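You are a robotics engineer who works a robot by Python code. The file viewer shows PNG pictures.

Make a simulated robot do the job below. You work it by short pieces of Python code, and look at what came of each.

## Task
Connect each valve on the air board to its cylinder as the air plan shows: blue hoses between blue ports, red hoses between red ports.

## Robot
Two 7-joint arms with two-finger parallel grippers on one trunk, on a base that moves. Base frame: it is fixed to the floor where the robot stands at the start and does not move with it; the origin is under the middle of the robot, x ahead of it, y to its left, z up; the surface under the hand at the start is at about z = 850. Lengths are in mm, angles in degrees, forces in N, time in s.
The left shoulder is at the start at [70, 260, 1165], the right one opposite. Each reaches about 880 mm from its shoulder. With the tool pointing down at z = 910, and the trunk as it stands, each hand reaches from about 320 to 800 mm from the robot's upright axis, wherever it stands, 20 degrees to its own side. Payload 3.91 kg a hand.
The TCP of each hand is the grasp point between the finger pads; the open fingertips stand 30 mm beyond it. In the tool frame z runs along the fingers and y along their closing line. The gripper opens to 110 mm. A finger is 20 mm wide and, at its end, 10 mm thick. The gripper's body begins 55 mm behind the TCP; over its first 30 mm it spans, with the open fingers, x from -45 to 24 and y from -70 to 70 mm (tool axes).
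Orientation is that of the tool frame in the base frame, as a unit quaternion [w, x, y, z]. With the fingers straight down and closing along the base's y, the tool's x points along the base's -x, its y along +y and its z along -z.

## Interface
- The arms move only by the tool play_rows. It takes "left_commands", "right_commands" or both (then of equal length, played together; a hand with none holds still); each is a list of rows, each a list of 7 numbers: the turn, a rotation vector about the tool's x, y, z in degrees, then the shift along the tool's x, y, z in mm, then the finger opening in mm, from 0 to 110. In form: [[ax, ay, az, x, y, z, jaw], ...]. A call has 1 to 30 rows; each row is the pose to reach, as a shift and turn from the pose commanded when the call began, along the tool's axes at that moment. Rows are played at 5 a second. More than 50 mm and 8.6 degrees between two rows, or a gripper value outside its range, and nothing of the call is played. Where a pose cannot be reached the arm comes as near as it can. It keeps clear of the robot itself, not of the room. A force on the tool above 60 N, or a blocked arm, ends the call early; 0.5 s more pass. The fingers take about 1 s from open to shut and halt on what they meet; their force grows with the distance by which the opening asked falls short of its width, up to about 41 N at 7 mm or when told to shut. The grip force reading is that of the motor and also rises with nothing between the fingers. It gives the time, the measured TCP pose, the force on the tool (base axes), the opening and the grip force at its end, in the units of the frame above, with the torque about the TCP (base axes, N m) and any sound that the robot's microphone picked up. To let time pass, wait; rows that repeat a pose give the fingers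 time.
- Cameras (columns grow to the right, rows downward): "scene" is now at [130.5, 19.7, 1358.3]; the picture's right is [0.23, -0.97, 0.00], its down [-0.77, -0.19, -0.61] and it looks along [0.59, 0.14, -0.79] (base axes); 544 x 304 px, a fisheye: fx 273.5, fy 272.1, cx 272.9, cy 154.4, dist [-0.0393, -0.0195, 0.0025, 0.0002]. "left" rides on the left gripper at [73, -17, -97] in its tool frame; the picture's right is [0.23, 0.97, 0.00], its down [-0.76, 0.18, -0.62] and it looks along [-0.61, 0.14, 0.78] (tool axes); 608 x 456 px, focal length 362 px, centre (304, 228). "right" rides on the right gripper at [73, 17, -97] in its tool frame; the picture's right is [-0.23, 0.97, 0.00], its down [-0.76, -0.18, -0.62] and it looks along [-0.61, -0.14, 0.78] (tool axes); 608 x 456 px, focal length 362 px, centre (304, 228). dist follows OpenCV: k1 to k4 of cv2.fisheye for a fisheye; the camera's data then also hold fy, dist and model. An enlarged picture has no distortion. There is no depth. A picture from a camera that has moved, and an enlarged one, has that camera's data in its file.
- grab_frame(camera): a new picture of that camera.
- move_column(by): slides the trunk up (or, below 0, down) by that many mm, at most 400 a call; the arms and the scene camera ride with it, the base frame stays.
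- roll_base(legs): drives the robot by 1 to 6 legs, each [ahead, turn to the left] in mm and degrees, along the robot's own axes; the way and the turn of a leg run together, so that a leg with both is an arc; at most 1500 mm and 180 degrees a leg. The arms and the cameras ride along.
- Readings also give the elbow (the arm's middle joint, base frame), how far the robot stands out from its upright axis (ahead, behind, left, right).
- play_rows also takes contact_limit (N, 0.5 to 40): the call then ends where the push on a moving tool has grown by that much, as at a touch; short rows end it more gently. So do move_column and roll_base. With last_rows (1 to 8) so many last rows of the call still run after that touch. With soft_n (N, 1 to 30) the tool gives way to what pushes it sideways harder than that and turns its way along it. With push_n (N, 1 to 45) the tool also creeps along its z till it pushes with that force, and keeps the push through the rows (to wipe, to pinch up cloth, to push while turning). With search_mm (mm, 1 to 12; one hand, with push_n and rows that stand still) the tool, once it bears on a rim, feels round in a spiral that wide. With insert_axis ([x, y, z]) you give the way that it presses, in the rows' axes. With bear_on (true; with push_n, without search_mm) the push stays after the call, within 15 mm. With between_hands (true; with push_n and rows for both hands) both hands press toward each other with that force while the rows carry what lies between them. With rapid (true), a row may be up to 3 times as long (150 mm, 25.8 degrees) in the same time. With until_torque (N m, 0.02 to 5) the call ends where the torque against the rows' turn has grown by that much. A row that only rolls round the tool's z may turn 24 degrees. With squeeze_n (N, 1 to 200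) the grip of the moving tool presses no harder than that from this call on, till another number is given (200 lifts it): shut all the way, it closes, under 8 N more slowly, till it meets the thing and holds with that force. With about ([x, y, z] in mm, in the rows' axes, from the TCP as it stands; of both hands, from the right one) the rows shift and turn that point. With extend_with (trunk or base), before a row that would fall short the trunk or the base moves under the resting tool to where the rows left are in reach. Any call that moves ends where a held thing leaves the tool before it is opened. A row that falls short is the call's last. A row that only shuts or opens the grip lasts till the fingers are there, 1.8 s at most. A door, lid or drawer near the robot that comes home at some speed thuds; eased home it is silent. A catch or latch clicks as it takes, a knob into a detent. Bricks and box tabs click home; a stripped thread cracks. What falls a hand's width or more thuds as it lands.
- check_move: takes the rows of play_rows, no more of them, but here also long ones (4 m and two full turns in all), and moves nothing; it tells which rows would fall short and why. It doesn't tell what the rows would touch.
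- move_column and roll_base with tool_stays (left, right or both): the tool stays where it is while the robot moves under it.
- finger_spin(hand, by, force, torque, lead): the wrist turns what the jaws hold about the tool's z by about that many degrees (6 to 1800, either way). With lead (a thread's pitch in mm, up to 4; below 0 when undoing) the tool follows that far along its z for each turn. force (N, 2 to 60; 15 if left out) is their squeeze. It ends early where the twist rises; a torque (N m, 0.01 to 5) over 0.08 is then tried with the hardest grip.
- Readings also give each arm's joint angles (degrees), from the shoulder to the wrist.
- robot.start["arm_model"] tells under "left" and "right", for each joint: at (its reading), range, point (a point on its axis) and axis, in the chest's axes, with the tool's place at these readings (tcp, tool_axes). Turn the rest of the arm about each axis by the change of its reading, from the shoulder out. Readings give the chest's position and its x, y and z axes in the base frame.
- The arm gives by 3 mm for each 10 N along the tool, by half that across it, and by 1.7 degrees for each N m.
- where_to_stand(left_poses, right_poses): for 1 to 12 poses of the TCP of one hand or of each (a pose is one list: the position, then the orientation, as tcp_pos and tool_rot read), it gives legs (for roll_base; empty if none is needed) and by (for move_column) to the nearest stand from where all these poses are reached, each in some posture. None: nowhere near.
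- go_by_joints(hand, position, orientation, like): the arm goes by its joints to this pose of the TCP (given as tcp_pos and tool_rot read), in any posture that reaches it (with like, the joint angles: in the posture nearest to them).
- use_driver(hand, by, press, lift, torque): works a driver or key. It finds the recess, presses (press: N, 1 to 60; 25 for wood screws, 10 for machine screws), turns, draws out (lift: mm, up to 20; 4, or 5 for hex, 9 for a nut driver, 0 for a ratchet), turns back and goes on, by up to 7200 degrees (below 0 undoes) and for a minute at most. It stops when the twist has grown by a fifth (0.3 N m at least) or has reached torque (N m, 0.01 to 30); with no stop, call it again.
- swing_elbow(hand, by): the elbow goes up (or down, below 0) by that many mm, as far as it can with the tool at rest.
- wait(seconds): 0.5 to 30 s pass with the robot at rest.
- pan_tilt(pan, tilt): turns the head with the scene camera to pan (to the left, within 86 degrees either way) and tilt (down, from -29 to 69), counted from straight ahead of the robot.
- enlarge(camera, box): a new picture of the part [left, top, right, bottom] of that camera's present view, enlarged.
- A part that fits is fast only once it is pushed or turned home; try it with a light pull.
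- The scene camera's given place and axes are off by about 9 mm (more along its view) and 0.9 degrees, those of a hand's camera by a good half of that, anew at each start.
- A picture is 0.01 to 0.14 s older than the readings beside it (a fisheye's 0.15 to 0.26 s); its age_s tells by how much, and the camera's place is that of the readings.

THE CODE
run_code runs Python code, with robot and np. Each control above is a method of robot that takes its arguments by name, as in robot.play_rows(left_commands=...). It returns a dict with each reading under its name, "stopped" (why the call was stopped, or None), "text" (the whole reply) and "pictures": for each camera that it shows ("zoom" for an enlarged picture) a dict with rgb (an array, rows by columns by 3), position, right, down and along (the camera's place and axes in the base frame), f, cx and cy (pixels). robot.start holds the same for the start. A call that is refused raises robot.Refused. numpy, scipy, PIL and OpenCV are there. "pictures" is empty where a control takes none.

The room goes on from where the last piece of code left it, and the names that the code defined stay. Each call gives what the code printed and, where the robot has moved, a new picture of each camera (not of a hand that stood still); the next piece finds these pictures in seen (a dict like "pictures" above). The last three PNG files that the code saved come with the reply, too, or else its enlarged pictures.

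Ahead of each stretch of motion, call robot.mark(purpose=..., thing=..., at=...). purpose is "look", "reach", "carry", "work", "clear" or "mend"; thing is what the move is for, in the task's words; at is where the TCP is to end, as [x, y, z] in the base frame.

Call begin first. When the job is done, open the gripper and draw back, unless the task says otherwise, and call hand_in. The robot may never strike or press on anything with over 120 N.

Request:
begin()

```text
The code runs in /workdir/runs/start0.
time_s: 0.0
left_tcp_pos: [344.8, 501.4, 1181.8]
left_tool_rot: [0.001, 0.0, 1.0, -0.001]
left_wrist_force: [1.0, 0.8, -0.7]
left_wrist_torque: [-0.01, 0.02, -0.01]
left_gripper_width: 110.0
left_grasp_force: 0.0
left_joint angles: [2.5, 138.9, 4.0, 113.2, -71.7, 46.6, 121.8]
left_elbow: [87.4, 507.7, 1453.6]
right_tcp_pos: [457.5, 7.1, 1141.0]
right_tool_rot: [0.0, 0.0, 1.0, 0.001]
right_wrist_force: [0.0, 0.4, -0.3]
right_wrist_torque: [0.02, 0.01, 0.0]
right_gripper_width: 110.1
right_grasp_force: 0.1
right_joint angles: [137.5, -1.5, -111.2, 94.0, -63.3, 45.8, -172.4]
right_elbow: [334.1, -220.5, 1438.7]
trunk travel left (down, up): [-675.0, 265.0]
robot x, y, heading: [0.6, -0.1, 0.0]
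stands out: [504.0, 284.0, 587.0, 323.0]
chest position: [0.0, -0.2, 1165.6]
chest axes: [[1.0, 0.0, -0.0001], [0.0, 1.0, -0.0002], [0.0001, 0.0002, 1.0]]
head pan, tilt: [13.6, 52.3]
at 0 s; pictures: scene, right, left
```

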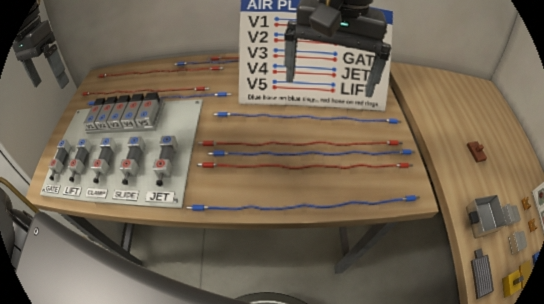

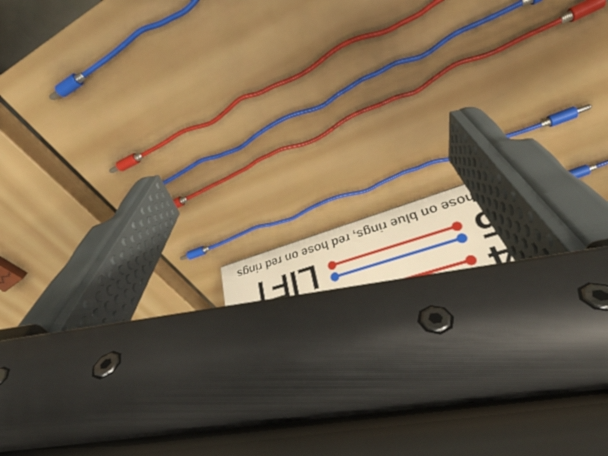

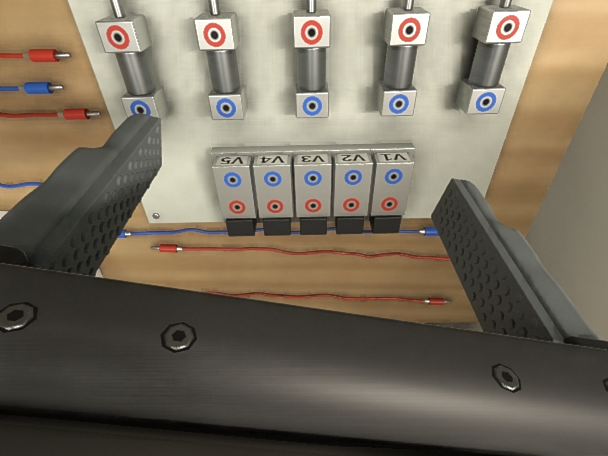

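```python
from PIL import Image
import cv2, json
st=robot.start
print(st.keys())
for k,p in st['pictures'].items():
    print(k,{a:(b if a!='rgb' else b.shape) for a,b in p.items()})
print(st['arm_model'])
def sv(p,name,s=1):
    im=Image.fromarray(p['rgb'] if isinstance(p,dict) else p)
    if s!=1: im=im.resize((int(im.width*s),int(im.height*s)),Image.LANCZOS)
    im.save(name)
z1=robot.enlarge(camera='scene',box=[225,0,405,115])
z2=robot.enlarge(camera='scene',box=[30,80,220,220])
z3=robot.enlarge(camera='scene',box=[60,40,260,130])
print(z1['text'])
print({a:(b if a!='rgb' else b.shape) for a,b in z1['pictures']['zoom'].items()})
```

```text
dict_keys(['stopped', 'text', 'time_s', 'left_tcp_pos', 'left_tool_rot', 'left_wrist_force', 'left_wrist_torque', 'left_gripper_width', 'left_grasp_force', 'left_joint angles', 'left_elbow', 'right_tcp_pos', 'right_tool_rot', 'right_wrist_force', 'right_wrist_torque', 'right_gripper_width', 'right_grasp_force', 'right_joint angles', 'right_elbow', 'trunk travel left (down, up)', 'robot x, y, heading', 'stands out', 'chest position', 'chest axes', 'head pan, tilt', 'pictures', 'arm_model'])
scene {'position': array([ 130.5,   19.7, 1358.3]), 'right': array([ 2.343e-01, -9.722e-01,  2.000e-04]), 'down': array([-0.7695, -0.1856, -0.611 ]), 'along': array([ 0.5941,  0.143 , -0.7916]), 'f': 273.5, 'cx': 272.9, 'cy': 154.4, 'fy': 272.1, 'dist': array([-0.0393, -0.0195,  0.0025,  0.0002]), 'model': 'fisheye', 'age_s': 0.218, 'rgb': (304, 544, 3)}
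right {'position': array([ 383. ,   21.1, 1238.8]), 'right': array([ 0.2263,  0.9741, -0.0025]), 'down': array([ 0.762 , -0.1754,  0.6235]), 'along': array([ 0.6069, -0.1429, -0.7819]), 'f': 361.7, 'cx': 304.0, 'cy': 228.0, 'age_s': 0.117, 'rgb': (456, 608, 3)}
left {'position': array([ 271.1,  486.3, 1279.1]), 'right': array([-0.2282,  0.9736, -0.0012]), 'down': array([0.7623, 0.1794, 0.622 ]), 'along': array([ 0.6057,  0.141 , -0.7831]), 'f': 361.7, 'cx': 304.0, 'cy': 228.0, 'age_s': 0.104, 'rgb': (456, 608, 3)}
{'left': {'at': [2.52, 138.89, 3.96, 113.24, -71.74, 46.63, 121.82], 'range': [[-66.0, 170.0], [-23.0, 147.0], [-147.0, 147.0], [2.0, 144.0], [-84.0, 84.0], [-115.0, 115.0], [-172.0, 172.0]], 'point': [[69.9, 187.5, 0.1], [69.9, 259.9, 0.1], [66.1, 334.5, 85.6], [88.1, 507.0, 287.8], [314.5, 453.8, 260.4], [344.2, 501.7, 207.2], [344.2, 501.7, 152.2]], 'axis': [[0.0, -1.0, -0.0002], [0.999, 0.0, 0.0441], [0.0332, -0.6573, -0.7529], [0.0979, 0.7518, -0.6521], [-0.362, -0.5834, -0.727], [-0.8497, 0.5273, -0.0001], [-0.0002, -0.0001, 1.0]], 'slides': [False, False, False, False, False, False, False], 'tcp': [344.2, 501.7, 17.2], 'tool_axes': [[-1.0, 0.0, -0.0002], [0.0, 1.0, 0.0001], [0.0002, 0.0001, -1.0]]}, 'right': {'at': [137.49, -1.53, -111.16, 93.99, -63.31, 45.79, -172.45], 'range': [[-66.0, 170.0], [-23.0, 147.0], [-147.0, 147.0], [2.0, 144.0], [-84.0, 84.0], [-115.0, 115.0], [-172.0, 172.0]], 'point': [[69.9, -188.0, 0.0], [69.9, -260.4, 0.0], [146.5, -257.4, 83.7], [333.2, -221.4, 270.8], [401.4, -3.2, 220.4], [456.5, 4.1, 166.4], [456.5, 4.2, 111.4]], 'axis': [[0.0, -1.0, -0.0002], [0.7372, 0.0001, -0.6756], [0.6754, 0.0266, 0.737], [-0.6941, 0.3607, 0.6231], [0.6911, 0.0915, 0.7169], [-0.1316, 0.9913, 0.0004], [0.0002, 0.0004, -1.0]], 'slides': [False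, False, False, False, False, False, False], 'tcp': [456.5, 4.2, -23.6], 'tool_axes': [[-1.0, -0.0001, -0.0002], [-0.0001, 1.0, 0.0004], [0.0002, 0.0004, -1.0]]}}
2.40 times; it has an f, cx and cy of its own
{'position': array([ 130.5,   19.7, 1358.3]), 'right': array([ 2.343e-01, -9.722e-01,  2.000e-04]), 'down': array([-0.7695, -0.1856, -0.611 ]), 'along': array([ 0.5941,  0.143 , -0.7916]), 'f': 656.4, 'cx': 133.2, 'cy': 561.2, 'age_s': 0.218, 'rgb': (544, 544, 3)}
at 0 s; pictures: 002_zoom.png, 003_zoom.png, 004_zoom.png
```

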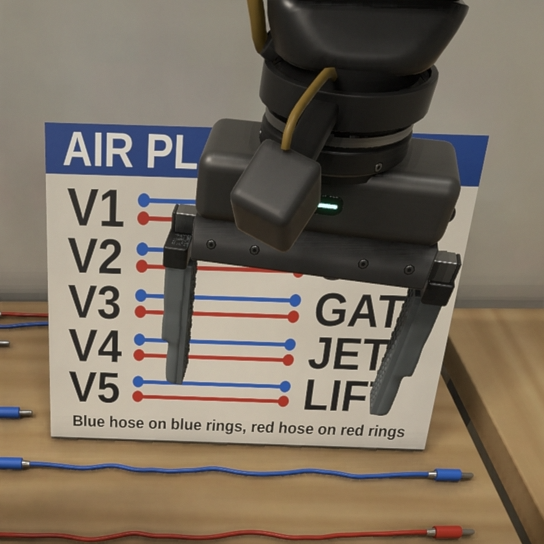

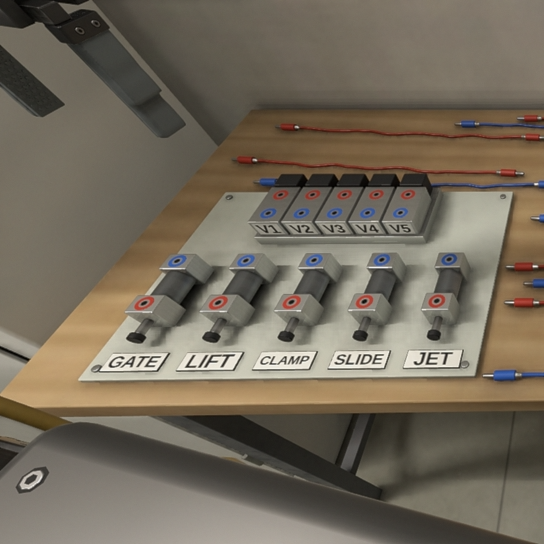

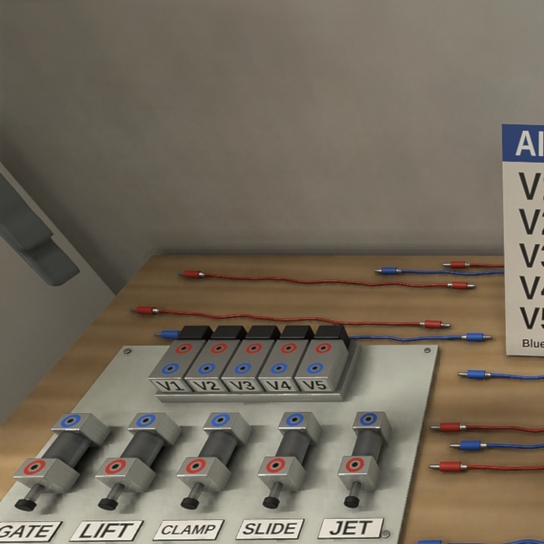

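```python
zl1=robot.enlarge(camera='left',box=[200,130,430,250])
zl2=robot.enlarge(camera='left',box=[0,20,160,140])
zr1=robot.enlarge(camera='right',box=[480,0,608,190])
for z in (zl1,zl2,zr1):
    print({a:(b if a!='rgb' else b.shape) for a,b in z['pictures']['zoom'].items()})
```

```text
{'position': array([ 271.1,  486.3, 1279.1]), 'right': array([-0.2282,  0.9736, -0.0012]), 'down': array([0.7623, 0.1794, 0.622 ]), 'along': array([ 0.6057,  0.141 , -0.7831]), 'f': 956.0, 'cx': 274.9, 'cy': 328.5, 'age_s': 0.104, 'rgb': (456, 608, 3)}
{'position': array([ 271.1,  486.3, 1279.1]), 'right': array([-0.2282,  0.9736, -0.0012]), 'down': array([0.7623, 0.1794, 0.622 ]), 'along': array([ 0.6057,  0.141 , -0.7831]), 'f': 1374.3, 'cx': 1155.2, 'cy': 790.4, 'age_s': 0.104, 'rgb': (456, 608, 3)}
{'position': array([ 383. ,   21.1, 1238.8]), 'right': array([ 0.2263,  0.9741, -0.0025]), 'down': array([ 0.762 , -0.1754,  0.6235]), 'along': array([ 0.6069, -0.1429, -0.7819]), 'f': 868.0, 'cx': -121.6, 'cy': 547.2, 'age_s': 0.117, 'rgb': (456, 608, 3)}
at 0 s; pictures: 005_zoom.png, 006_zoom.png, 007_zoom.png
```

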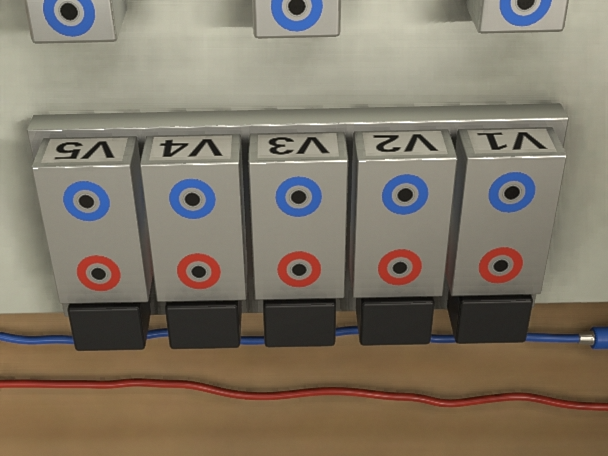

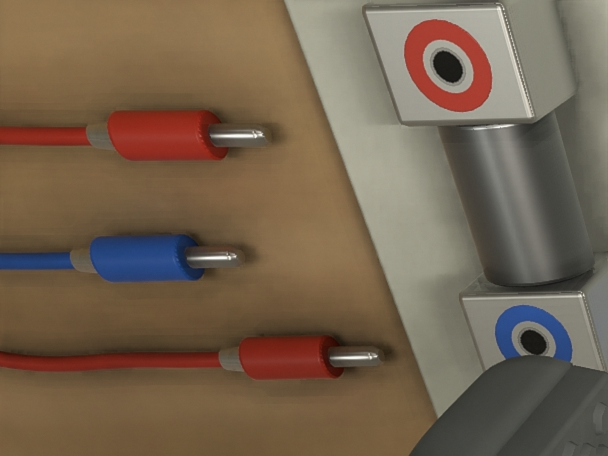

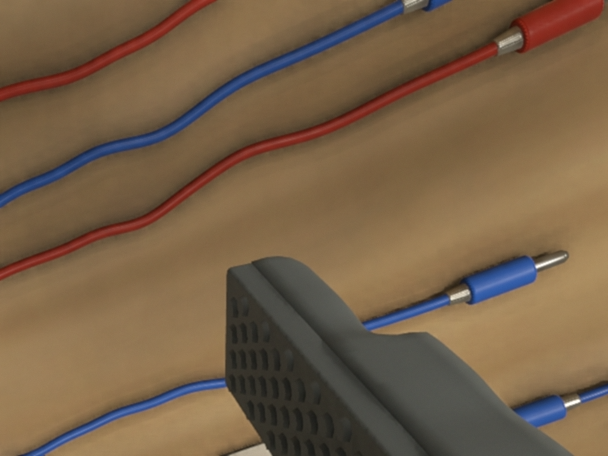

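```python
from scipy.spatial.transform import Rotation as Rot
from scipy.optimize import least_squares
np.set_printoptions(precision=1,suppress=True,linewidth=160)
def camR(p): return np.array([p['right'],p['down'],p['along']],float).T
def ray(p,u,v):
    if p.get('model')=='fisheye':
        K=np.array([[p['f'],0,p['cx']],[0,p['fy'],p['cy']],[0,0,1.]])
        q=cv2.fisheye.undistortPoints(np.array([[[u,v]]],float),K,np.array(p['dist'],float))[0,0]
        d=np.array([q[0],q[1],1])
    else:
        d=np.array([(u-p['cx'])/p['f'],(v-p['cy'])/p['f'],1])
    d=camR(p)@d
    return np.array(p['position'],float),d/np.linalg.norm(d)
def proj(p,X):
    X=np.atleast_2d(X); c=(X-np.array(p['position']))@camR(p)
    if p.get('model')=='fisheye':
        r=np.hypot(c[:,0],c[:,1]); th=np.arctan2(r,c[:,2]); k=p['dist']
        td=th*(1+k[0]*th**2+k[1]*th**4+k[2]*th**6+k[3]*th**8)
        return np.c_[p['f']*td*c[:,0]/r+p['cx'],p['fy']*td*c[:,1]/r+p['cy']]
    return np.c_[p['f']*c[:,0]/c[:,2]+p['cx'],p['f']*c[:,1]/c[:,2]+p['cy']]
def onz(p,u,v,z):
    o,d=ray(p,u,v); return o+d*(z-o[2])/d[2]
def tri(rays):
    A=np.zeros((3,3));b=np.zeros(3)
    for o,d in rays:
        M=np.eye(3)-np.outer(d,d);A+=M;b+=M@o
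    X=np.linalg.solve(A,b)
    return X,[np.linalg.norm(np.cross(X-o,d)) for o,d in rays]
def masks(rgb):
    f=rgb.astype(float); r,g,b=f[...,0],f[...,1],f[...,2]
    red=(r>1.9*g)&(r>1.9*b)&(r>70)
    blue=(b>1.5*r)&(b>1.2*g)&(b>70)
    return red,blue
def rings(rgb,minA=20):
    out=[]
    for name,m in zip('rb',masks(rgb)):
        cs,h=cv2.findContours(m.astype(np.uint8),cv2.RETR_CCOMP,cv2.CHAIN_APPROX_NONE)
        if h is None: continue
        for c,hh in zip(cs,h[0]):
            if hh[3]==-1 and hh[2]!=-1 and len(c)>8 and cv2.contourArea(c)>minA:
                e=cv2.fitEllipse(c); out.append((name,e[0][0],e[0][1],e[1][0],e[1][1]))
    return out
L0=st['pictures']['left']; R0=st['pictures']['right']; S0=st['pictures']['scene']
Z2=z2['pictures']['zoom']; Z3=z3['pictures']['zoom']
for p in (L0,Z2):
    for r in sorted(rings(p['rgb']),key=lambda r:(r[0],r[1])): print(r[0],np.array(r[1:]))
    print()
```

```text
b [225.7 107.4  16.7  19.2]
b [232.2 179.2  13.7  16.5]
b [272.2 178.4  13.7  16.4]
b [311.8 105.4  17.8  18.4]
b [312.5 177.8  13.9  16.4]
b [352.8 176.9  13.8  16.4]
b [393.1 176.   13.6  17. ]
b [398.4 103.4  16.6  19.5]
b [485.6 101.4  15.3  21.3]
r [117.5  36.8  17.4  24.5]
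r [214.1  34.4  18.7  22.3]
r [236.8 206.5  11.2  14.8]
r [258.7 250.2   5.7 132.5]
r [274.8 205.8  11.7  14.4]
r [311.3  31.9  19.3  22.2]
r [312.7 205.1  11.8  14.6]
r [350.8 204.4  11.4  14.9]
r [374.2 297.9   3.6  81.4]
r [388.9 203.7  11.4  15. ]
r [402.6 256.    5.1  76.9]
r [408.9  29.4  18.5  22.8]
r [507.3  27.1  16.4  24.8]

b [176.7 260.6   8.6  18.4]
b [245.3 260.3   8.9  17.5]
b [267.8 212.8   7.7  15.8]
b [301.1 212.8   8.   15.2]
b [313.7 259.7   9.6  16.7]
b [334.1 212.7   8.1  15.3]
b [367.1 212.6   8.4  14.8]
b [381.4 259.5  10.   16. ]
b [399.9 212.4   8.4  14.7]
b [448.8 259.    9.8  14.7]
r [143.8 302.9   8.5  20.1]
r [217.6 302.4   9.   18.5]
r [291.1 301.8   9.7  17.7]
r [363.9 301.3  10.   16.7]
r [436.3 300.6  10.4  15.9]
r [507.7 172.5   6.9  16.7]
at 0 s; pictures: none, as the robot has not moved
```

```python
Lb_c=[(485.6,101.4),(398.4,103.4),(311.8,105.4),(225.7,107.4)]
Sb_c=[(176.7,260.6),(245.3,260.3),(313.7,259.7),(381.4,259.5)]
Lr_c=[(507.3,27.1),(408.9,29.4),(311.3,31.9),(214.1,34.4),(117.5,36.8)]
Sr_c=[(143.8,302.9),(217.6,302.4),(291.1,301.8),(363.9,301.3),(436.3,300.6)]
Lb_v=[(393.1,176),(352.8,176.9),(312.5,177.8),(272.2,178.4),(232.2,179.2)]
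Sb_v=[(267.8,212.8),(301.1,212.8),(334.1,212.7),(367.1,212.6),(399.9,212.4)]
Lr_v=[(388.9,203.7),(350.8,204.4),(312.7,205.1),(274.8,205.8),(236.8,206.5)]
Sr_v=[(281,194),(312.5,194),(344,194),(376,194),(407.5,194)]
for A,B in ((Lr_c,Sr_c),(Lb_c,Sb_c),(Lb_v,Sb_v),(Lr_v,Sr_v)):
    for a,b in zip(A,B):
        X,e=tri([ray(L0,*a),ray(Z2,*b)]); print(X,np.array(e))
    print()
ZL2=zl2['pictures']['zoom']
# plugs
for a,b in (((167,134),(524,303)),((143,257),(541,283.5)),((290,357),(525,267))):
    X,e=tri([ray(ZL2,*a),ray(Z2,*b)]); print(X,np.array(e))
```

```text
[291.5 673.9 916.9] [3.2 3.2]
[314.1 590.9 913.1] [3.8 3.8]
[337.1 506.  909.9] [4.2 4.2]
[359.8 419.5 908. ] [4.2 4.2]
[382.5 332.2 907.2] [4.1 4.1]

[355.6 689.6 918.3] [3.9 3.9]
[379.1 607.4 913.8] [4.2 4.2]
[402.7 522.8 910.6] [4.6 4.6]
[425.8 436.6 908.4] [4.4 4.4]

[456.4 631.1 922.1] [5. 5.]
[469.3 587.7 919.8] [4.9 4.9]
[481.7 543.3 918.4] [4.8 4.8]
[493.8 498.3 917.3] [4.8 4.8]
[505.9 453.2 916.5] [4.8 4.8]

[494.7 641.1 921.5] [5.7 5.7]
[506.9 597.2 920.2] [5.5 5.5]
[518.9 552.8 919.2] [5.3 5.3]
[531.7 508.2 917.5] [5.3 5.3]
[543.5 463.  917. ] [5. 5.]

[428.3 240.4 870.2] [3.4 3.4]
[463.9 228.6 872.9] [2.9 2.9]
[488.4 263.2 869.2] [3.7 3.7]
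at 0 s; pictures: none, as the robot has not moved
```

```python
za=robot.enlarge(camera='scene',box=[60,45,160,115])['pictures']['zoom']
zb=robot.enlarge(camera='scene',box=[160,45,260,125])['pictures']['zoom']
zc=robot.enlarge(camera='scene',box=[170,100,290,220])['pictures']['zoom']
zd=robot.enlarge(camera='scene',box=[340,100,460,220])['pictures']['zoom']
ze=robot.enlarge(camera='left',box=[90,200,470,340])['pictures']['zoom']
sv(np.hstack([za['rgb'],zb['rgb']]),'a.png');sv(np.hstack([zc['rgb'],zd['rgb']]),'b.png');sv(ze,'c.png',1.5)
```

```text
at 0 s; pictures: a.png, b.png, c.png
```

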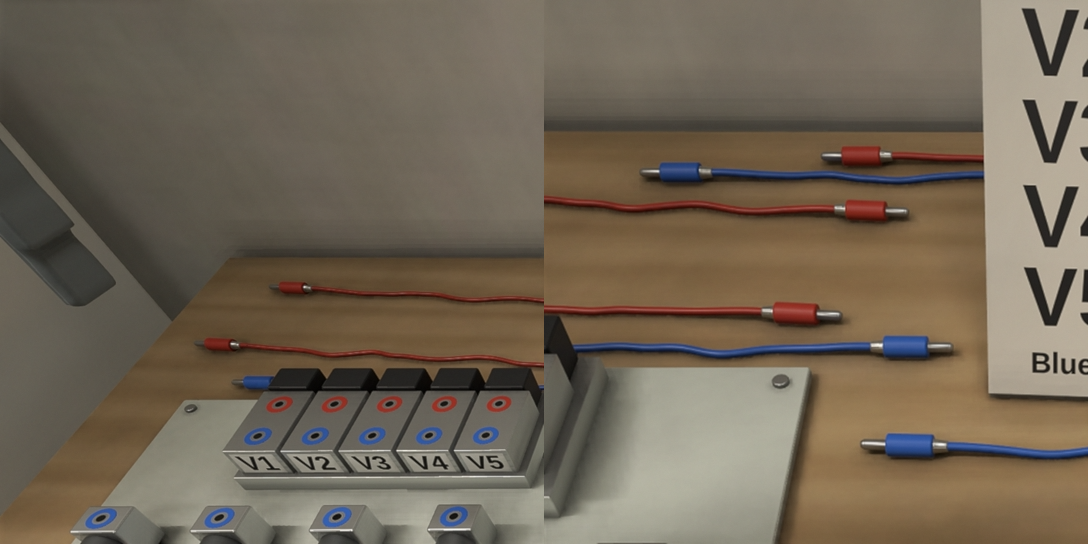

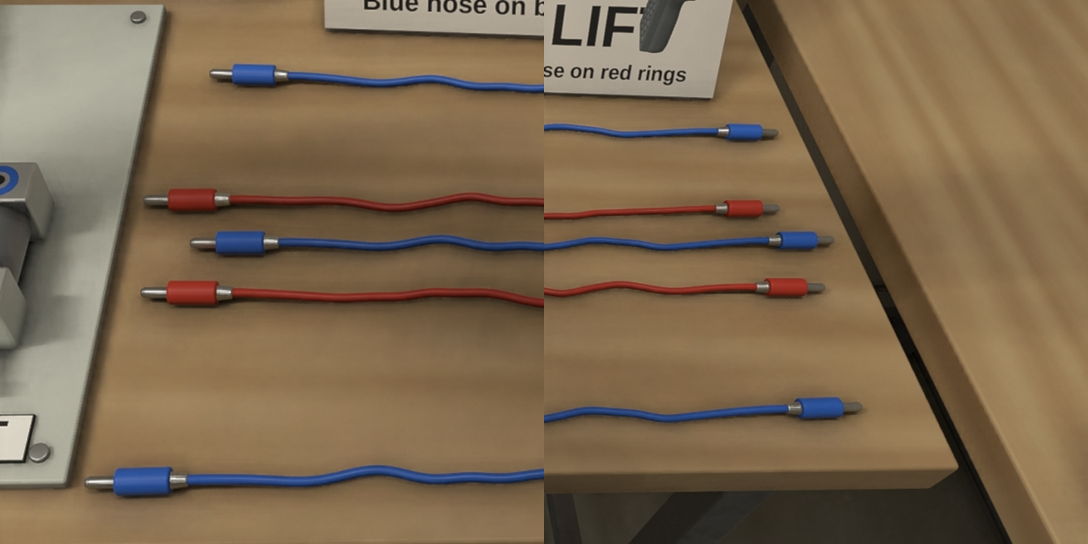

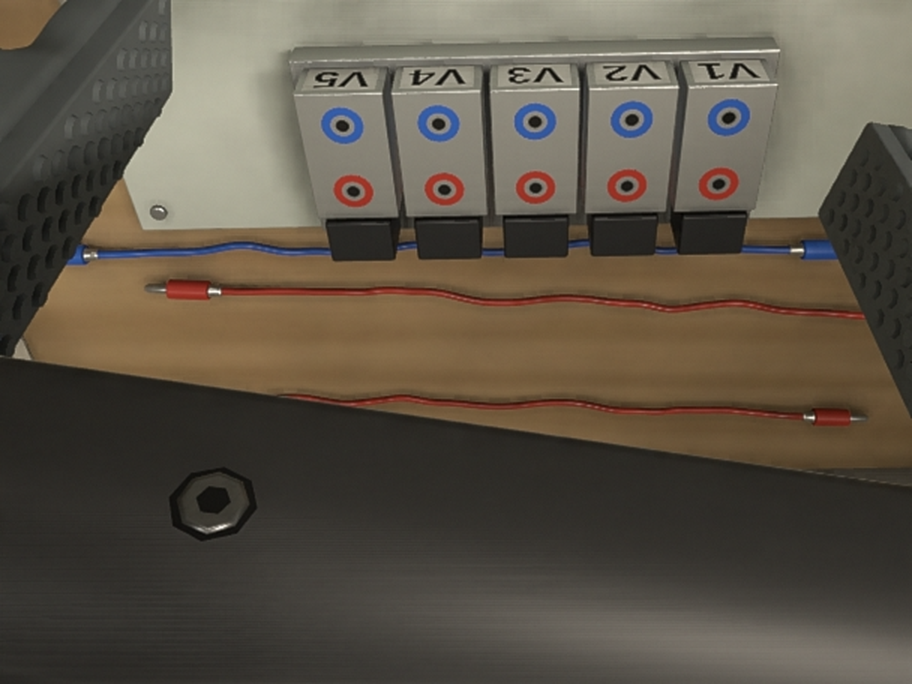

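```python
def sleeves(rgb,k=9,minA=30):
    out=[]
    for name,m in zip('rb',masks(rgb)):
        m=cv2.morphologyEx(m.astype(np.uint8),cv2.MORPH_OPEN,cv2.getStructuringElement(cv2.MORPH_ELLIPSE,(k,k)))
        n,lab,stt,cen=cv2.connectedComponentsWithStats(m)
        for i in range(1,n):
            if stt[i,4]>minA: out.append((name,cen[i][0],cen[i][1],stt[i,2],stt[i,3]))
    return out
for nm,p,k in (('za',za,7),('zb',zb,11),('zc',zc,13),('zd',zd,11),('ze',ze,7),('ZL2',ZL2,25),('R0',R0,8),('L0',L0,7)):
    print(nm)
    for s in sleeves(p['rgb'],k):
        X=onz(p,s[1],s[2],857); print('  ',s[0],np.array(s[1:]),X)
```

```text
za
   r [290.2 286.4  23.   10. ] [732.6 866.3 857. ]
   r [216.2 343.1  25.   12. ] [623.1 869.4 857. ]
   b [255.9 381.7  27.   12. ] [578.8 782.3 857. ]
   b [268. 432.   7.   7.] [518.2 717.4 857. ]
   b [325. 432.   7.   7.] [531.  664.4 857. ]
   b [247.5 440.5   8.    8. ] [503.6 727.9 857. ]
   b [305.5 440.5   8.    8. ] [516.5 674.5 857. ]
   b [346.1 510.9   9.    9. ] [448.3 579.2 857. ]
   b [111.6 512.3   8.    8. ] [398.8 777.5 857. ]
   b [229.5 511.5   8.    8. ] [423.8 678.  857. ]
   b [443. 520.   7.   7.] [458.9 490.7 857. ]
   b [326.5 522.5   8.    8. ] [432.8 587.1 857. ]
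   b [ 89. 524.   9.   9.] [383.2 785.3 857. ]
   b [208.5 523.5   8.    8. ] [407.9 685.4 857. ]
zb
   r [316.2 154.2  37.   17. ] [874.6 407.  857. ]
   r [321. 209.  39.  19.] [813.6 379.7 857. ]
   r [250.2 312.   43.   21. ] [701.2 382.5 857. ]
   b [134.7 170.1  38.   16. ] [826.6 522.1 857. ]
   b [360.3 345.1  44.   19. ] [687.6 305.3 857. ]
   b [364.3 444.   47.   21. ] [607.4 273.4 857. ]
zc
   r [190.5 198.5  46.   20. ] [502.5 272.6 857. ]
   r [191.1 291.9  49.   23. ] [441.2 247.6 857. ]
   b [252.4  73.5  42.   19. ] [607.4 273.6 857. ]
   b [239.2 241.4  47.   21. ] [479.7 234.6 857. ]
   b [140.9 480.6  56.   27. ] [332.  229.1 857. ]
zd
   r [200.9 207.5  35.   16. ] [ 617.4 -187.4  857. ]
   r [244.3 286.4  38.   18. ] [ 549.5 -213.2  857. ]
   b [201. 131.  33.  15.] [ 701.3 -191.6  857. ]
   b [255.2 239.2  36.   16. ] [ 595.3 -224.2  857. ]
   b [277.7 407.1  42.   20. ] [ 456.7 -226.2  857. ]
ze
   r [124.5 192.7  28.   13. ] [684.9 364.6 857. ]
   r [554.5 278.5  22.   10. ] [706.1 829.6 857. ]
   b [492.   69.5   9.    8. ] [475.3 660.8 857. ]
   b [219.5  76.5   8.    8. ] [533.6 441.9 857. ]
   b [545.9 166.7  21.   12. ] [560.7 749.9 857. ]
   b [ 51. 172.   7.   7.] [674.  296.8 857. ]
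ZL2
   r [160.1 134.5 105.   51. ] [430.3 232.2 857. ]
   r [281.6 357.   86.   43. ] [491.3 255.8 857. ]
   b [136.6 258.   93.   46. ] [468.9 218.1 857. ]
R0
   r [587.3   7.3  34.   19. ] [487.7 259.5 857. ]
   r [125.9 162.6  17.   15. ] [ 535.9 -231.4  857. ]
   b [66.8 85.9 21.  19. ] [ 442.3 -244.4  857. ]
   b [563.6 115.7  27.   16. ] [591.2 259.7 857. ]
   b [581.4 171.3  15.   11. ] [669.3 294.7 857. ]
   b [197.2 252.1   8.    8. ] [ 688.  -207.1  857. ]
L0
   r [42.2 54.9 27.  13. ] [429.8 232.4 857. ]
   r [ 74.3 113.5  23.   12. ] [490.6 256.1 857. ]
   r [167.2 247.7  16.    8. ] [684.5 363.7 857. ]
   r [434.5 301.    8.    7. ] [705.5 825.3 857. ]
   b [36.3 87.5 25.  12. ] [468.4 218.6 857. ]
   b [431.3 231.   12.    9. ] [559.5 749.5 857. ]
at 0 s; pictures: none, as the robot has not moved
```

```python
def corrcam(p,c):
    # c: 3 shift (camera axes, mm), 3 rotvec (camera axes, deg)
    R=camR(p); q=dict(p); q['position']=np.array(p['position'])+R@c[:3]
    R2=R@Rot.from_rotvec(np.radians(c[3:6])).as_matrix()
    q['right'],q['down'],q['along']=R2[:,0],R2[:,1],R2[:,2]
    return q
plobs={ # name: [(cam,pic,u,v)]
 'A_l':[('S',zc,140.9,480.6)],'A_r':[('S',zd,277.7,407.1),('R',R0,66.8,85.9)],
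 'B_l':[('S',zc,191.1,291.9),('L',ZL2,163,134.5),('R',R0,0,0)][:2],'B_r':[('S',zd,244.3,286.4),('R',R0,125.9,162.6)],
 'C_l':[('S',zc,239.2,241.4),('L',ZL2,139,258)],'C_r':[('S',zd,255.2,239.2)],
 'D_l':[('S',zc,190.5,198.5),('L',ZL2,285,357),('R',R0,587.3,7.3)],'D_r':[('S',zd,200.9,207.5)],
 'E_l':[('S',zc,252.4,73.5),('R',R0,563.6,115.7)],'E_r':[('S',zd,201,131),('R',R0,195.5,253)],
 'F_l':[('S',za,258,381.7),('L',ze,548,166.7)],'F_r':[('S',zb,360.3,345.1),('R',R0,580.4,171.5)],
 'G_l':[('S',za,216.2,343.1)],'G_r':[('S',zb,250.2,312),('L',ze,124.5,192.7)],
 'H_l':[('S',za,290.2,286.4),('L',ze,554.5,278.5)],'H_r':[('S',zb,321,209)],
 'I_l':[('S',zb,134.7,170.1)],'J_l':[('S',zb,316.2,154.2)]}
pn=list(plobs)
def board(b):
    # b: x0,y0,yaw, cyl pitch, n of cyl blue, valve pitch, t offset, n vb, n vr, zc, zv
    n=np.array([np.cos(np.radians(b[2])),np.sin(np.radians(b[2])),0]);t=np.array([-n[1],n[0],0]);o=np.array([b[0],b[1],0]);ez=np.array([0,0,1.])
    P={}
    for i in range(5):
        P['cr%d'%i]=o+t*(2-i)*b[3]+ez*b[9]
        P['cb%d'%i]=P['cr%d'%i]+n*b[4]
        P['vb%d'%i]=o+t*((2-i)*b[5]+b[6])+n*b[7]+ez*b[10]
        P['vr%d'%i]=o+t*((2-i)*b[5]+b[6])+n*b[8]+ez*b[10]
    return P
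pobs=[]
for key,A,B in (('cr',Lr_c,Sr_c),('cb',Lb_c,Sb_c),('vb',Lb_v,Sb_v),('vr',Lr_v,Sr_v)):
    for i,(a,b) in enumerate(zip(A,B)):
        pobs.append((key+str(i),'L',L0,*a))
        if key!='vr': pobs.append((key+str(i),'S',Z2,*b))
pobs.append(('cb4','S',Z2,448.8,259))
def res(x):
    C={'S':x[:6],'L':x[6:12],'R':x[12:18]}; b=x[18:29]; zp=x[29]; XY=x[30:].reshape(-1,2)
    r=[C['S'][:3]/[4,4,7],C['S'][3:]/0.55,C['L'][:3]/[2.5,2.5,4],C['L'][3:]/.32,C['R'][:3]/[2.5,2.5,4],C['R'][3:]/.32,[(zp-857)/10]]
    P=board(b)
    for k,c,p,u,v in pobs: r.append((proj(corrcam(p,C[c]),P[k])[0]-[u,v])/0.4)
    for k,xy in zip(pn,XY):
        for c,p,u,v in plobs[k]: r.append((proj(corrcam(p,C[c]),[xy[0],xy[1],zp])[0]-[u,v])/(p['f']/400))
    return np.concatenate(r)
x0=np.r_[np.zeros(18),337,506,15,88,68,46,0,150,190,908,917,857,np.concatenate([onz(plobs[k][0][1],*plobs[k][0][2:],857)[:2] for k in pn])]
s=least_squares(res,x0); x=s.x
print(s.cost,len(s.fun)); np.set_printoptions(precision=2)
print(x[:6],x[6:12],x[12:18]); print(x[18:30])
cov=np.linalg.inv(s.jac.T@s.jac); print(np.sqrt(np.diag(cov))[18:30])
np.set_printoptions(precision=1)
yaw=np.radians(x[20]); NV=np.array([np.cos(yaw),np.sin(yaw),0]); TV=np.array([-NV[1],NV[0],0]); EZ=np.array([0,0,1.])
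def nt(X): X=np.asarray(X,float); return np.array([X[:2]@NV[:2],X[:2]@TV[:2]]+([X[2]] if len(X)>2 else []))
def W(n,t,z): return n*NV+t*TV+z*EZ
PL={k:np.r_[xy,x[29]] for k,xy in zip(pn,x[30:].reshape(-1,2))}
for k in pn: print(k,PL[k],nt(PL[k]))
PORT=board(x[18:29])
for k in sorted(PORT): print(k,PORT[k],nt(PORT[k]))
CC0={'S':x[:6].copy(),'L':x[6:12].copy(),'R':x[12:18].copy()}
zt=x[29]-6.5
for nm,p,u,v,z in (('front right corner',zd,957-544,467,zt),('front edge',zd,0,472,zt),('back edge',zb,100,131,zt),('back left',za,232,257,zt),('plan bl',zb,989-544,393,zt),('plan br',zd,713-544,97,zt),('board br',zb,808-544,368,zt+6),('board fr',zc,68,484,zt+6),('board bl',za,184,400,zt+6)):
    print(nm,nt(onz(corrcam(p,CC0['S']),u,v,z)))
```

```text
7.514410646601143 147
[  0.43   2.4  -10.43  -0.81   0.66  -0.24] [-0.78 -0.2   0.25 -0.03  0.08  0.19] [ 1.59  0.53  2.61  0.02  0.16 -0.03]
[335.62 508.27  14.35  92.18  70.    48.01  -0.09 153.91 193.74 895.41 903.5  860.01]
[2.6  2.74 0.21 0.73 0.59 0.39 0.24 1.27 1.61 3.66 3.68 4.01]
A_l [318.8 218.  860. ] [362.8 132.2 860. ]
A_r [ 444.5 -238.9  860. ] [ 371.4 -341.6  860. ]
B_l [428.  235.9 860. ] [473.1 122.4 860. ]
B_r [ 536.9 -225.8  860. ] [ 464.1 -351.8  860. ]
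C_l [466.  222.1 860. ] [506.5  99.6 860. ]
C_r [ 583.1 -236.9  860. ] [ 506.2 -374.   860. ]
D_l [488.4 259.1 860. ] [537.4 130.  860. ]
D_r [ 604.8 -199.6  860. ] [ 536.4 -343.3  860. ]
E_l [590.6 259.3 860. ] [636.4 104.8 860. ]
E_r [ 687.8 -204.4  860. ] [ 615.7 -368.5  860. ]
F_l [558.7 750.6 860. ] [727.3 588.6 860. ]
F_r [667.9 292.4 860. ] [719.5 117.7 860. ]
G_l [599.4 835.  860. ] [787.7 660.3 860. ]
G_r [681.  365.5 860. ] [750.3 185.3 860. ]
H_l [704.3 828.3 860. ] [887.6 627.8 860. ]
H_r [789.7 361.3 860. ] [854.6 154.3 860. ]
I_l [800. 499. 860.] [898.7 285.1 860. ]
J_l [848.2 387.1 860. ] [917.6 164.8 860. ]
cb0 [357.7 704.2 895.4] [521.1 593.6 895.4]
cb1 [380.6 614.9 895.4] [521.1 501.4 895.4]
cb2 [403.4 525.6 895.4] [521.1 409.2 895.4]
cb3 [426.3 436.3 895.4] [521.1 317.  895.4]
cb4 [449.1 347.  895.4] [521.1 224.9 895.4]
cr0 [289.9 686.9 895.4] [451.1 593.6 895.4]
cr1 [312.8 597.6 895.4] [451.1 501.4 895.4]
cr2 [335.6 508.3 895.4] [451.1 409.2 895.4]
cr3 [358.5 419.  895.4] [451.1 317.  895.4]
cr4 [381.3 329.7 895.4] [451.1 224.9 895.4]
vb0 [460.9 639.4 903.5] [605.  505.2 903.5]
vb1 [472.8 592.9 903.5] [605.  457.1 903.5]
vb2 [484.7 546.3 903.5] [605.  409.1 903.5]
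vb3 [496.6 499.8 903.5] [605.  361.1 903.5]
vb4 [508.5 453.3 903.5] [605.  313.1 903.5]
vr0 [499.5 649.2 903.5] [644.9 505.2 903.5]
vr1 [511.4 602.7 903.5] [644.9 457.1 903.5]
vr2 [523.3 556.2 903.5] [644.9 409.1 903.5]
vr3 [535.2 509.7 903.5] [644.9 361.1 903.5]
vr4 [547.1 463.2 903.5] [644.9 313.1 903.5]
front right corner [ 333.3 -415.9  853.5]
front edge [ 333.3 -158.7  853.5]
back edge [956.3 323.  853.5]
back left [957.3 731.2 853.5]
plan bl [684.4  63.5 853.5]
plan br [ 662.2 -357.6  853.5]
board br [699.7 169.8 859.5]
board fr [361.8 166.6 859.5]
board bl [700.7 648.  859.5]
at 0 s; pictures: none, as the robot has not moved
```

```python
def onn(p,u,v,n):
    o,d=ray(p,u,v); return o+d*(n-o@NV)/(d@NV)
cS=lambda p: corrcam(p,CC0['S'])
Z1=z1['pictures']['zoom']
for uv in ((100,0),(215,140)): print('corner',nt(onn(cS(Z2),*uv,960)),nt(onn(cS(Z2),*uv,1000)))
for n in (684,720,760): print('plan top left',n,nt(onn(cS(Z1),45,123,n)))
for n in (662,700,740): print('plan top right',n,nt(onn(cS(Z1),489,135,n)))
zf=robot.enlarge(camera='scene',box=[0,150,200,304])['pictures']['zoom']
zg=robot.enlarge(camera='scene',box=[220,180,420,304])['pictures']['zoom']
zh=robot.enlarge(camera='scene',box=[0,0,150,150])['pictures']['zoom']
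zi=robot.enlarge(camera='scene',box=[340,0,544,200])['pictures']['zoom']
sv(np.hstack([zf['rgb'],zg['rgb']]),'a.png');sv(np.hstack([zh['rgb'],zi['rgb']]),'b.png');sv(S0,'c.png',2)
```

```text
corner [ 960.   853.5 1050.6] [1000.   895.  1035.6]
corner [960.  862.5 779.5] [1000.   904.3  751.5]
plan top left 684 [ 684.    40.5 1167. ]
plan top left 720 [ 720.    44.  1154.2]
plan top left 760 [ 760.    47.9 1140.1]
plan top right 662 [ 662.  -288.8 1168.8]
plan top right 700 [ 700.  -308.2 1154.9]
plan top right 740 [ 740.  -328.6 1140.4]
at 0 s; pictures: a.png, b.png, c.png
```

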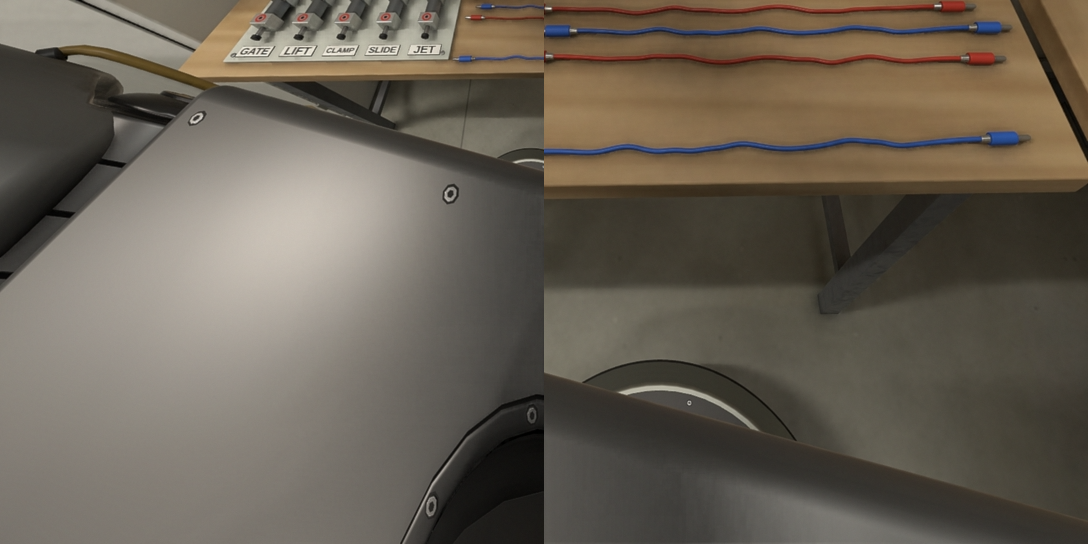

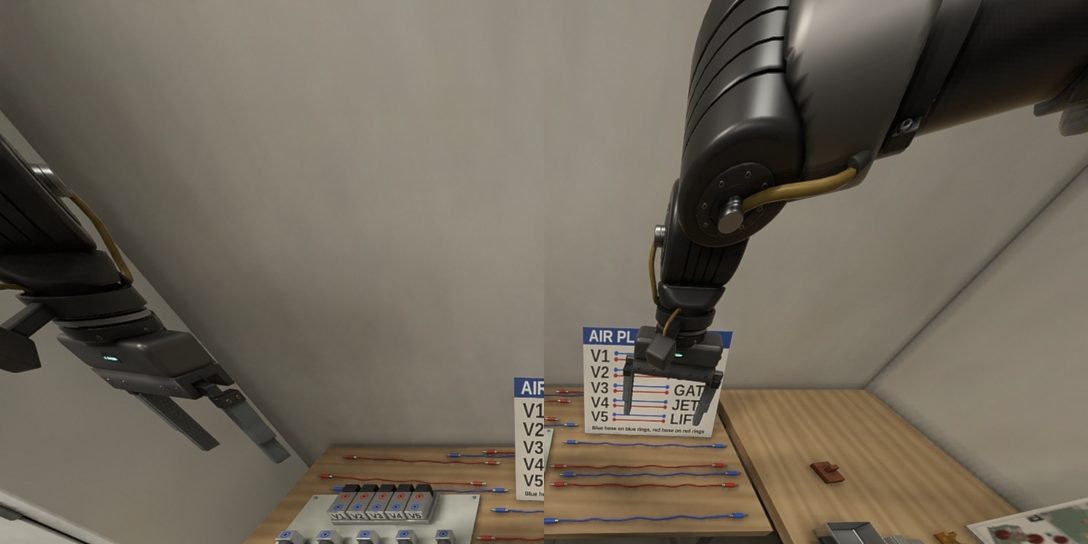

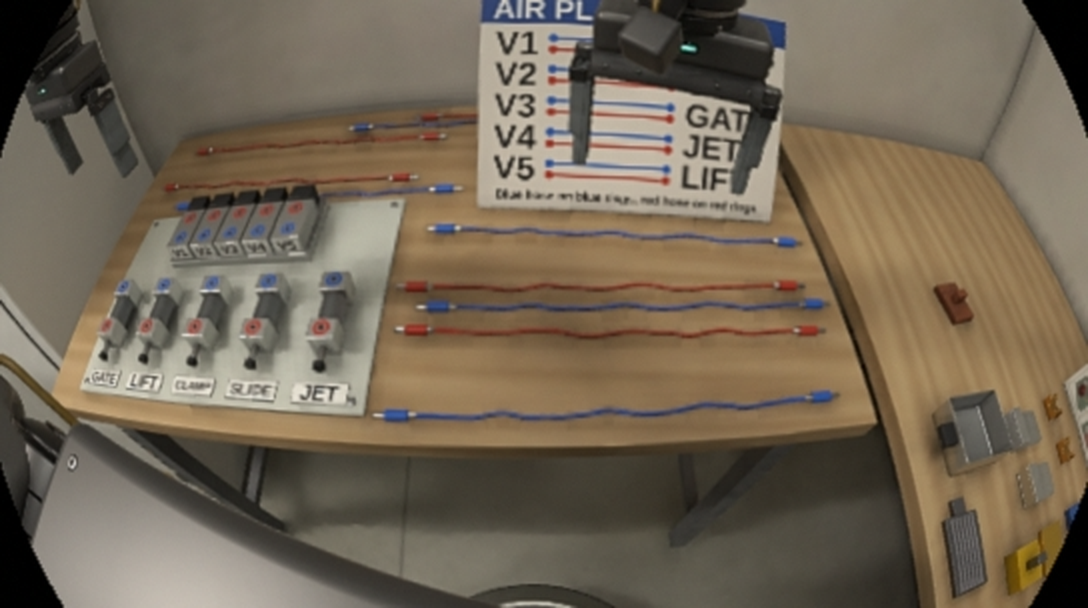

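```python
print('legs',nt(onz(cS(zg),827-544,311,0)),nt(onz(cS(zf),395,126,0)))
print('base front',[onz(cS(zg),660-544,360,z) for z in (100,200,300)])
print('chest edge',[onz(cS(zg),0,375,z) for z in (1200,1230,1260)],[onz(cS(zg),544,530,z) for z in (1200,1230,1260)])
print('right table',nt(onz(cS(S0),440,213,853)),nt(onz(cS(S0),462,300,853)))
AM=st['arm_model']
def rodr(a,th):
    K=np.array([[0,-a[2],a[1]],[a[2],0,-a[0]],[-a[1],a[0],0]]); return np.eye(3)+np.sin(th)*K+(1-np.cos(th))*K@K
MOD={h:dict(at=np.array(AM[h]['at']),pt=np.array(AM[h]['point']),ax=np.array([np.array(a)/np.linalg.norm(a) for a in AM[h]['axis']]),tcp=np.array(AM[h]['tcp']),R=np.array(AM[h]['tool_axes']).T,rng=np.array(AM[h]['range'])) for h in ('left','right')}
def fk(h,q):
    m=MOD[h]; R=np.eye(3); p=np.zeros(3); pts=[];axs=[]
    for i in range(7):
        P=R@m['pt'][i]+p; A=R@m['ax'][i]; pts.append(P);axs.append(A)
        Q=rodr(A,np.radians(q[i]-m['at'][i])); R=Q@R; p=Q@(p-P)+P
    return R@m['tcp']+p,R@m['R'],np.array(pts),np.array(axs)
for h in ('left','right'):
    p,R,pts,axs=fk(h,np.zeros(7)); print(h,p,'\n',R,'\n',pts,'\n',axs)
```

```text
legs [ 389.7 -366.4    0. ] [410.3 671.9   0. ]
base front [array([281.5,  66.4, 100. ]), array([268.9,  62.5, 200. ]), array([256.4,  58.6, 300. ])]
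chest edge [array([ 133.5,   50.6, 1200. ]), array([ 131.6,   44.6, 1230. ]), array([ 129.6,   38.5, 1260. ])] [array([ 133.4,  -74.7, 1200. ]), array([ 131.4,  -58. , 1230. ]), array([ 129.5,  -41.3, 1260. ])]
right table [ 328.4 -420.7  853. ] [ 100.5 -435.8  853. ]
left [  70.   260.1 -877.9] 
 [[-1. -0.  0.]
 [-0.  1.  0.]
 [-0.  0. -1.]] 
 [[  69.9  187.5    0.1]
 [  69.9  259.9    0.1]
 [  69.9  260.  -113.4]
 [ 100.9  260.  -378.3]
 [  69.9  260.1 -610.4]
 [  69.9  260.  -687.9]
 [  70.   260.  -742.9]] 
 [[ 0. -1. -0.]
 [ 1.  0.  0.]
 [-0. -0.  1.]
 [-0. -1. -0.]
 [ 1. -0.  0.]
 [-0. -1. -0.]
 [-0. -0.  1.]]
right [  70.2 -260.2 -878. ] 
 [[-1.  0.  0.]
 [ 0.  1.  0.]
 [-0.  0. -1.]] 
 [[  69.9 -188.     0. ]
 [  69.9 -260.4   -0. ]
 [  70.  -260.4 -113.5]
 [ 101.1 -260.3 -378.5]
 [  70.2 -260.2 -610.5]
 [  70.2 -260.1 -688. ]
 [  70.2 -260.2 -743. ]] 
 [[ 0. -1. -0.]
 [-1. -0. -0.]
 [ 0.  0. -1.]
 [-0. -1. -0.]
 [-1.  0. -0.]
 [-0. -1. -0.]
 [ 0.  0. -1.]]
at 0 s; pictures: none, as the robot has not moved
```

```python
RNG=MOD['left']['rng']; R00=np.diag([-1.,1,-1])
def RX(a):
    a=np.radians(a);c,s=np.cos(a),np.sin(a);o=np.zeros_like(c);i=np.ones_like(c)
    return np.moveaxis(np.array([[i,o,o],[o,c,-s],[o,s,c]]),(0,1),(-2,-1))
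def RY(a):
    a=np.radians(a);c,s=np.cos(a),np.sin(a);o=np.zeros_like(c);i=np.ones_like(c)
    return np.moveaxis(np.array([[c,o,s],[o,i,o],[-s,o,c]]),(0,1),(-2,-1))
def RZ(a):
    a=np.radians(a);c,s=np.cos(a),np.sin(a);o=np.zeros_like(c);i=np.ones_like(c)
    return np.moveaxis(np.array([[c,-s,o],[s,c,o],[o,o,i]]),(0,1),(-2,-1))
UA=np.array([31,0,-378.3]);FA=np.array([-31,0,-232.1])
_q4=np.linspace(16,150,300); _sv=np.array([-(RY(np.array(q))@UA)-FA for q in _q4]) # shoulder from P5 in forearm frame
_d=np.linalg.norm(_sv,axis=1)
G6,G7=np.meshgrid(np.arange(-115,115.1,2.5),np.arange(-172,172.1,4.),indexing='ij')
_M={sg:RZ(-sg*G7)@RY(G6) for sg in (1,-1)}
def ikall(h,p,R):
    """chest frame; returns array of joint sets and key points"""
    sg=1 if h=='left' else -1; S=np.array([70,260.*sg,0]); P6=p-190*R[:,2]; Rr=R@R00
    v=Rr.T@(S-P6)
    w=np.einsum('...ji,j->...i',_M[sg],v)-[0,0,77.5]
    d=np.linalg.norm(w,axis=-1); f=w[...,0]-np.interp(-d,-_d,_sv[:,0]); f[(d>_d[0])|(d<_d[-1])]=np.nan
    a=f[:-1]*f[1:]<0; s=f[:-1][a]/(f[:-1][a]-f[1:][a]); q6=[G6[:-1][a]+2.5*s];q7=[G7[:-1][a]]
    a=f[:,:-1]*f[:,1:]<0; s=f[:,:-1][a]/(f[:,:-1][a]-f[:,1:][a]); q6.append(G6[:,:-1][a]);q7.append(G7[:,:-1][a]+4*s)
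    q6=np.concatenate(q6);q7=np.concatenate(q7)
    if len(q6)==0: return np.zeros((0,7)),None
    R5=Rr@RZ(-sg*q7)@RY(q6); P5=P6+77.5*R5[:,:,2]
    w=np.einsum('nji,nj->ni',R5,S-P5); d=np.linalg.norm(w,axis=1); q4=np.interp(-d,-_d,_q4); sz=np.interp(-d,-_d,_sv[:,2])
    q5=sg*np.degrees(np.arctan2(w[:,1]*np.sign(sz),w[:,2]*np.sign(sz)))
    R4=R5@RX(-sg*q5); R3=R4@RY(q4); E=S+R3@UA
    b=np.arcsin(np.clip(-R3[:,1,2],-1,1)); Q=[]
    for bb,sn in ((b,1),(np.pi-b,-1)):
        a1=np.arctan2(sn*R3[:,0,2],sn*R3[:,2,2]); c=np.arctan2(sn*R3[:,1,0],sn*R3[:,1,1])
        q2=sg*np.degrees(bb); q2=(q2+180)%360-180
        Q.append(np.c_[-np.degrees(a1),q2,sg*np.degrees(c),q4,q5,q6,q7])
    Q=np.vstack(Q);E=np.vstack([E,E]);P5=np.vstack([P5,P5])
    ok=np.all((Q>=RNG[:,0])&(Q<=RNG[:,1]),axis=1)
    return Q[ok],dict(E=E[ok],P5=P5[ok],P6=P6,S=S)
def quat2R(q): return Rot.from_quat([q[1],q[2],q[3],q[0]]).as_matrix()
def R2quat(R): q=Rot.from_matrix(R).as_quat(); return [float(q[3]),float(q[0]),float(q[1]),float(q[2])]
import time
for h in ('left','right'):
    p=np.array(st[h+'_tcp_pos'])-st['chest position'];R=quat2R(st[h+'_tool_rot'])
    t0=time.time();Q,K=ikall(h,p,R);print(time.time()-t0,len(Q))
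    i=np.argmin(np.abs(Q-MOD[h]['at']).sum(1));print(Q[i],MOD[h]['at'],fk(h,Q[i])[0],p)
    print(Q[::12])
```

```text
0.009956121444702148 12
[  2.8 141.5   0.3 113.7 -66.6  47.5 123. ] [  2.5 138.9   4.  113.2 -71.7  46.6 121.8] [344.9 501.4  16.3] [344.8 501.6  16.2]
[[137.3  -6.4  87.3 113.   75.2  45.7 156. ]]
0.002715587615966797 10
[ 137.8   -2.  -112.    93.7  -62.1   46.1 -172. ] [ 137.5   -1.5 -111.2   94.   -63.3   45.8 -172.4] [457.4   7.  -24.5] [457.5   7.3 -24.6]
[[ 137.8   -2.  -112.    93.7  -62.1   46.1 -172. ]]
at 0 s; pictures: none, as the robot has not moved
```

```python
RT=np.c_[NV,TV,EZ]   # table->base
ZT=853.5
BOX={'table':([333,-416,ZT-30],[956,731,ZT]),'board':([362,167,ZT],[700,649,ZT+6]),'cyl':([425,205,ZT],[540,613,897]),'valve':([572,287,ZT],[695,531,908]),
 'plan1':([655,-360,ZT],[790,66,1000]),'plan2':([690,-360,1000],[790,66,1150]),'wall':([960,-2000,0],[1200,2000,2500]),'lwall':([-2000,850,0],[2000,1200,2500]),'rtable':([-1000,-1100,ZT-30],[956,-425,ZT+50])}
BL=np.array([b[0] for b in BOX.values()],float);BH=np.array([b[1] for b in BOX.values()],float);BN=list(BOX)
def dbox(P):
    P=np.asarray(P)[...,None,:]; q=np.maximum(BL-P,P-BH)
    return np.linalg.norm(np.maximum(q,0),axis=-1)+np.minimum(q.max(-1),0)
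def toolR(z,x):
    z=np.array(z,float);z/=np.linalg.norm(z);x=np.array(x,float);x=x-z*(x@z);x/=np.linalg.norm(x);return np.c_[x,np.cross(z,x),z]
def hd(deg): return np.array([np.cos(np.radians(deg)),np.sin(np.radians(deg)),0])
def Rpick(adeg,phi):
    a=hd(adeg);c,s=np.cos(np.radians(phi)),np.sin(np.radians(phi)); return toolR(c*a-s*EZ,s*a+c*EZ)
def Rins(ldeg,phi):
    l=hd(ldeg);c,s=np.cos(np.radians(phi)),np.sin(np.radians(phi)); return toolR(-c*EZ-s*l,-s*EZ+c*l)
def seg(A,B,n): return A[...,None,:]+(B-A)[...,None,:]*np.linspace(0,1,n)[:,None]
def evalpose(h,base,p,R,full=False):
    """base: n,t,heading,chest z (table frame)"""
    Rb=RZ(np.array(float(base[2]))); o=np.array([base[0],base[1],base[3]],float)
    Q,K=ikall(h,Rb.T@(p-o),Rb.T@R)
    if len(Q)==0: return None
    E=K['E'];P5=K['P5'];P6=np.broadcast_to(K['P6'],E.shape);S=np.broadcast_to(K['S'],E.shape)
    pts=np.concatenate([seg(S,E,7)[:,2:],seg(E,P5,5),P6[:,None]],1); rad=np.r_[[62]*5,[60,52,50,50,50],50]
    c=(dbox(pts@Rb.T+o).min(-1)-rad).min(1)
    # self: chest and head
    q=np.maximum(np.array([-110,-170,-500])-pts,pts-np.array([135,170,70]));cs=(np.linalg.norm(np.maximum(q,0),axis=-1)-rad).min(1)
    ch=(np.linalg.norm(pts-[40,0,190],axis=-1)-115-rad).min(1)
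    m=np.minimum(Q-RNG[:,0],RNG[:,1]-Q); m[:,3]=np.minimum(Q[:,3]-16,144-Q[:,3]); m=m.min(1)
    sc=np.minimum(m,np.minimum(c,np.minimum(cs,ch))/2)
    if full: return Q,sc,m,c,E@Rb.T+o
    i=np.argmax(sc); return sc[i],Q[i],m[i],c[i],E[i]@Rb.T+o
def sc(h,base,p,R):
    r=evalpose(h,base,p,R); return -99 if r is None else r[0]
def ppick(n,t,adeg,phi):
    R=Rpick(adeg,phi); return np.array([n,t,ZT+7])-28*R[:,2],R
def pins(P,ldeg,phi):
    R=Rins(ldeg,phi); return P+[0,0,18]-28*R[:,2],R
base=[0,0,0,1165]
for phi in (40,):
  for h,ad in (('left',90),('left',-90)):
    print(h,ad,phi,'rows n, cols t',list(range(-300,801,100)))
    for n in range(300,801,100):
        print(n,[int(sc(h,[0,0,0,1165],*(lambda p,R:(p,R))(*ppick(n,t,ad,phi)))) for t in range(-300,801,100)])
```

```text
left 90 40 rows n, cols t [-300, -200, -100, 0, 100, 200, 300, 400, 500, 600, 700, 800]
300 [-99, -99, -99, -99, -99, -99, -99, -99, -99, 2, 22, 36]
400 [-99, -99, -99, -99, -99, 0, 3, -99, -99, 10, 22, 29]
500 [-99, -99, -99, -99, -99, 0, -99, -99, 0, 10, 21, 27]
600 [-99, -99, -99, -99, -99, -99, -99, -99, 5, 14, 21, 23]
700 [-99, -99, -99, -99, -99, -25, 7, 11, 17, 20, -99, -99]
800 [-99, -99, -99, -99, -99, -99, -99, -99, -99, -99, -99, -99]
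left -90 40 rows n, cols t [-300, -200, -100, 0, 100, 200, 300, 400, 500, 600, 700, 800]
300 [3, 17, -99, 3, 0, 4, 13, 27, 28, 16, -33, -99]
400 [7, 22, 27, 20, 17, 21, 28, 20, 15, 13, -99, -99]
500 [6, 21, 34, 30, 26, 26, 26, 20, 8, 8, -99, -99]
600 [-99, 2, 2, 32, 22, 21, 21, 20, 4, -99, -99, -99]
700 [-99, -99, -24, 25, 22, 21, 11, -99, -99, -99, -99, -99]
800 [-99, -99, -99, -99, -99, -99, -99, -99, -99, -99, -99, -99]
at 0 s; pictures: none, as the robot has not moved
```

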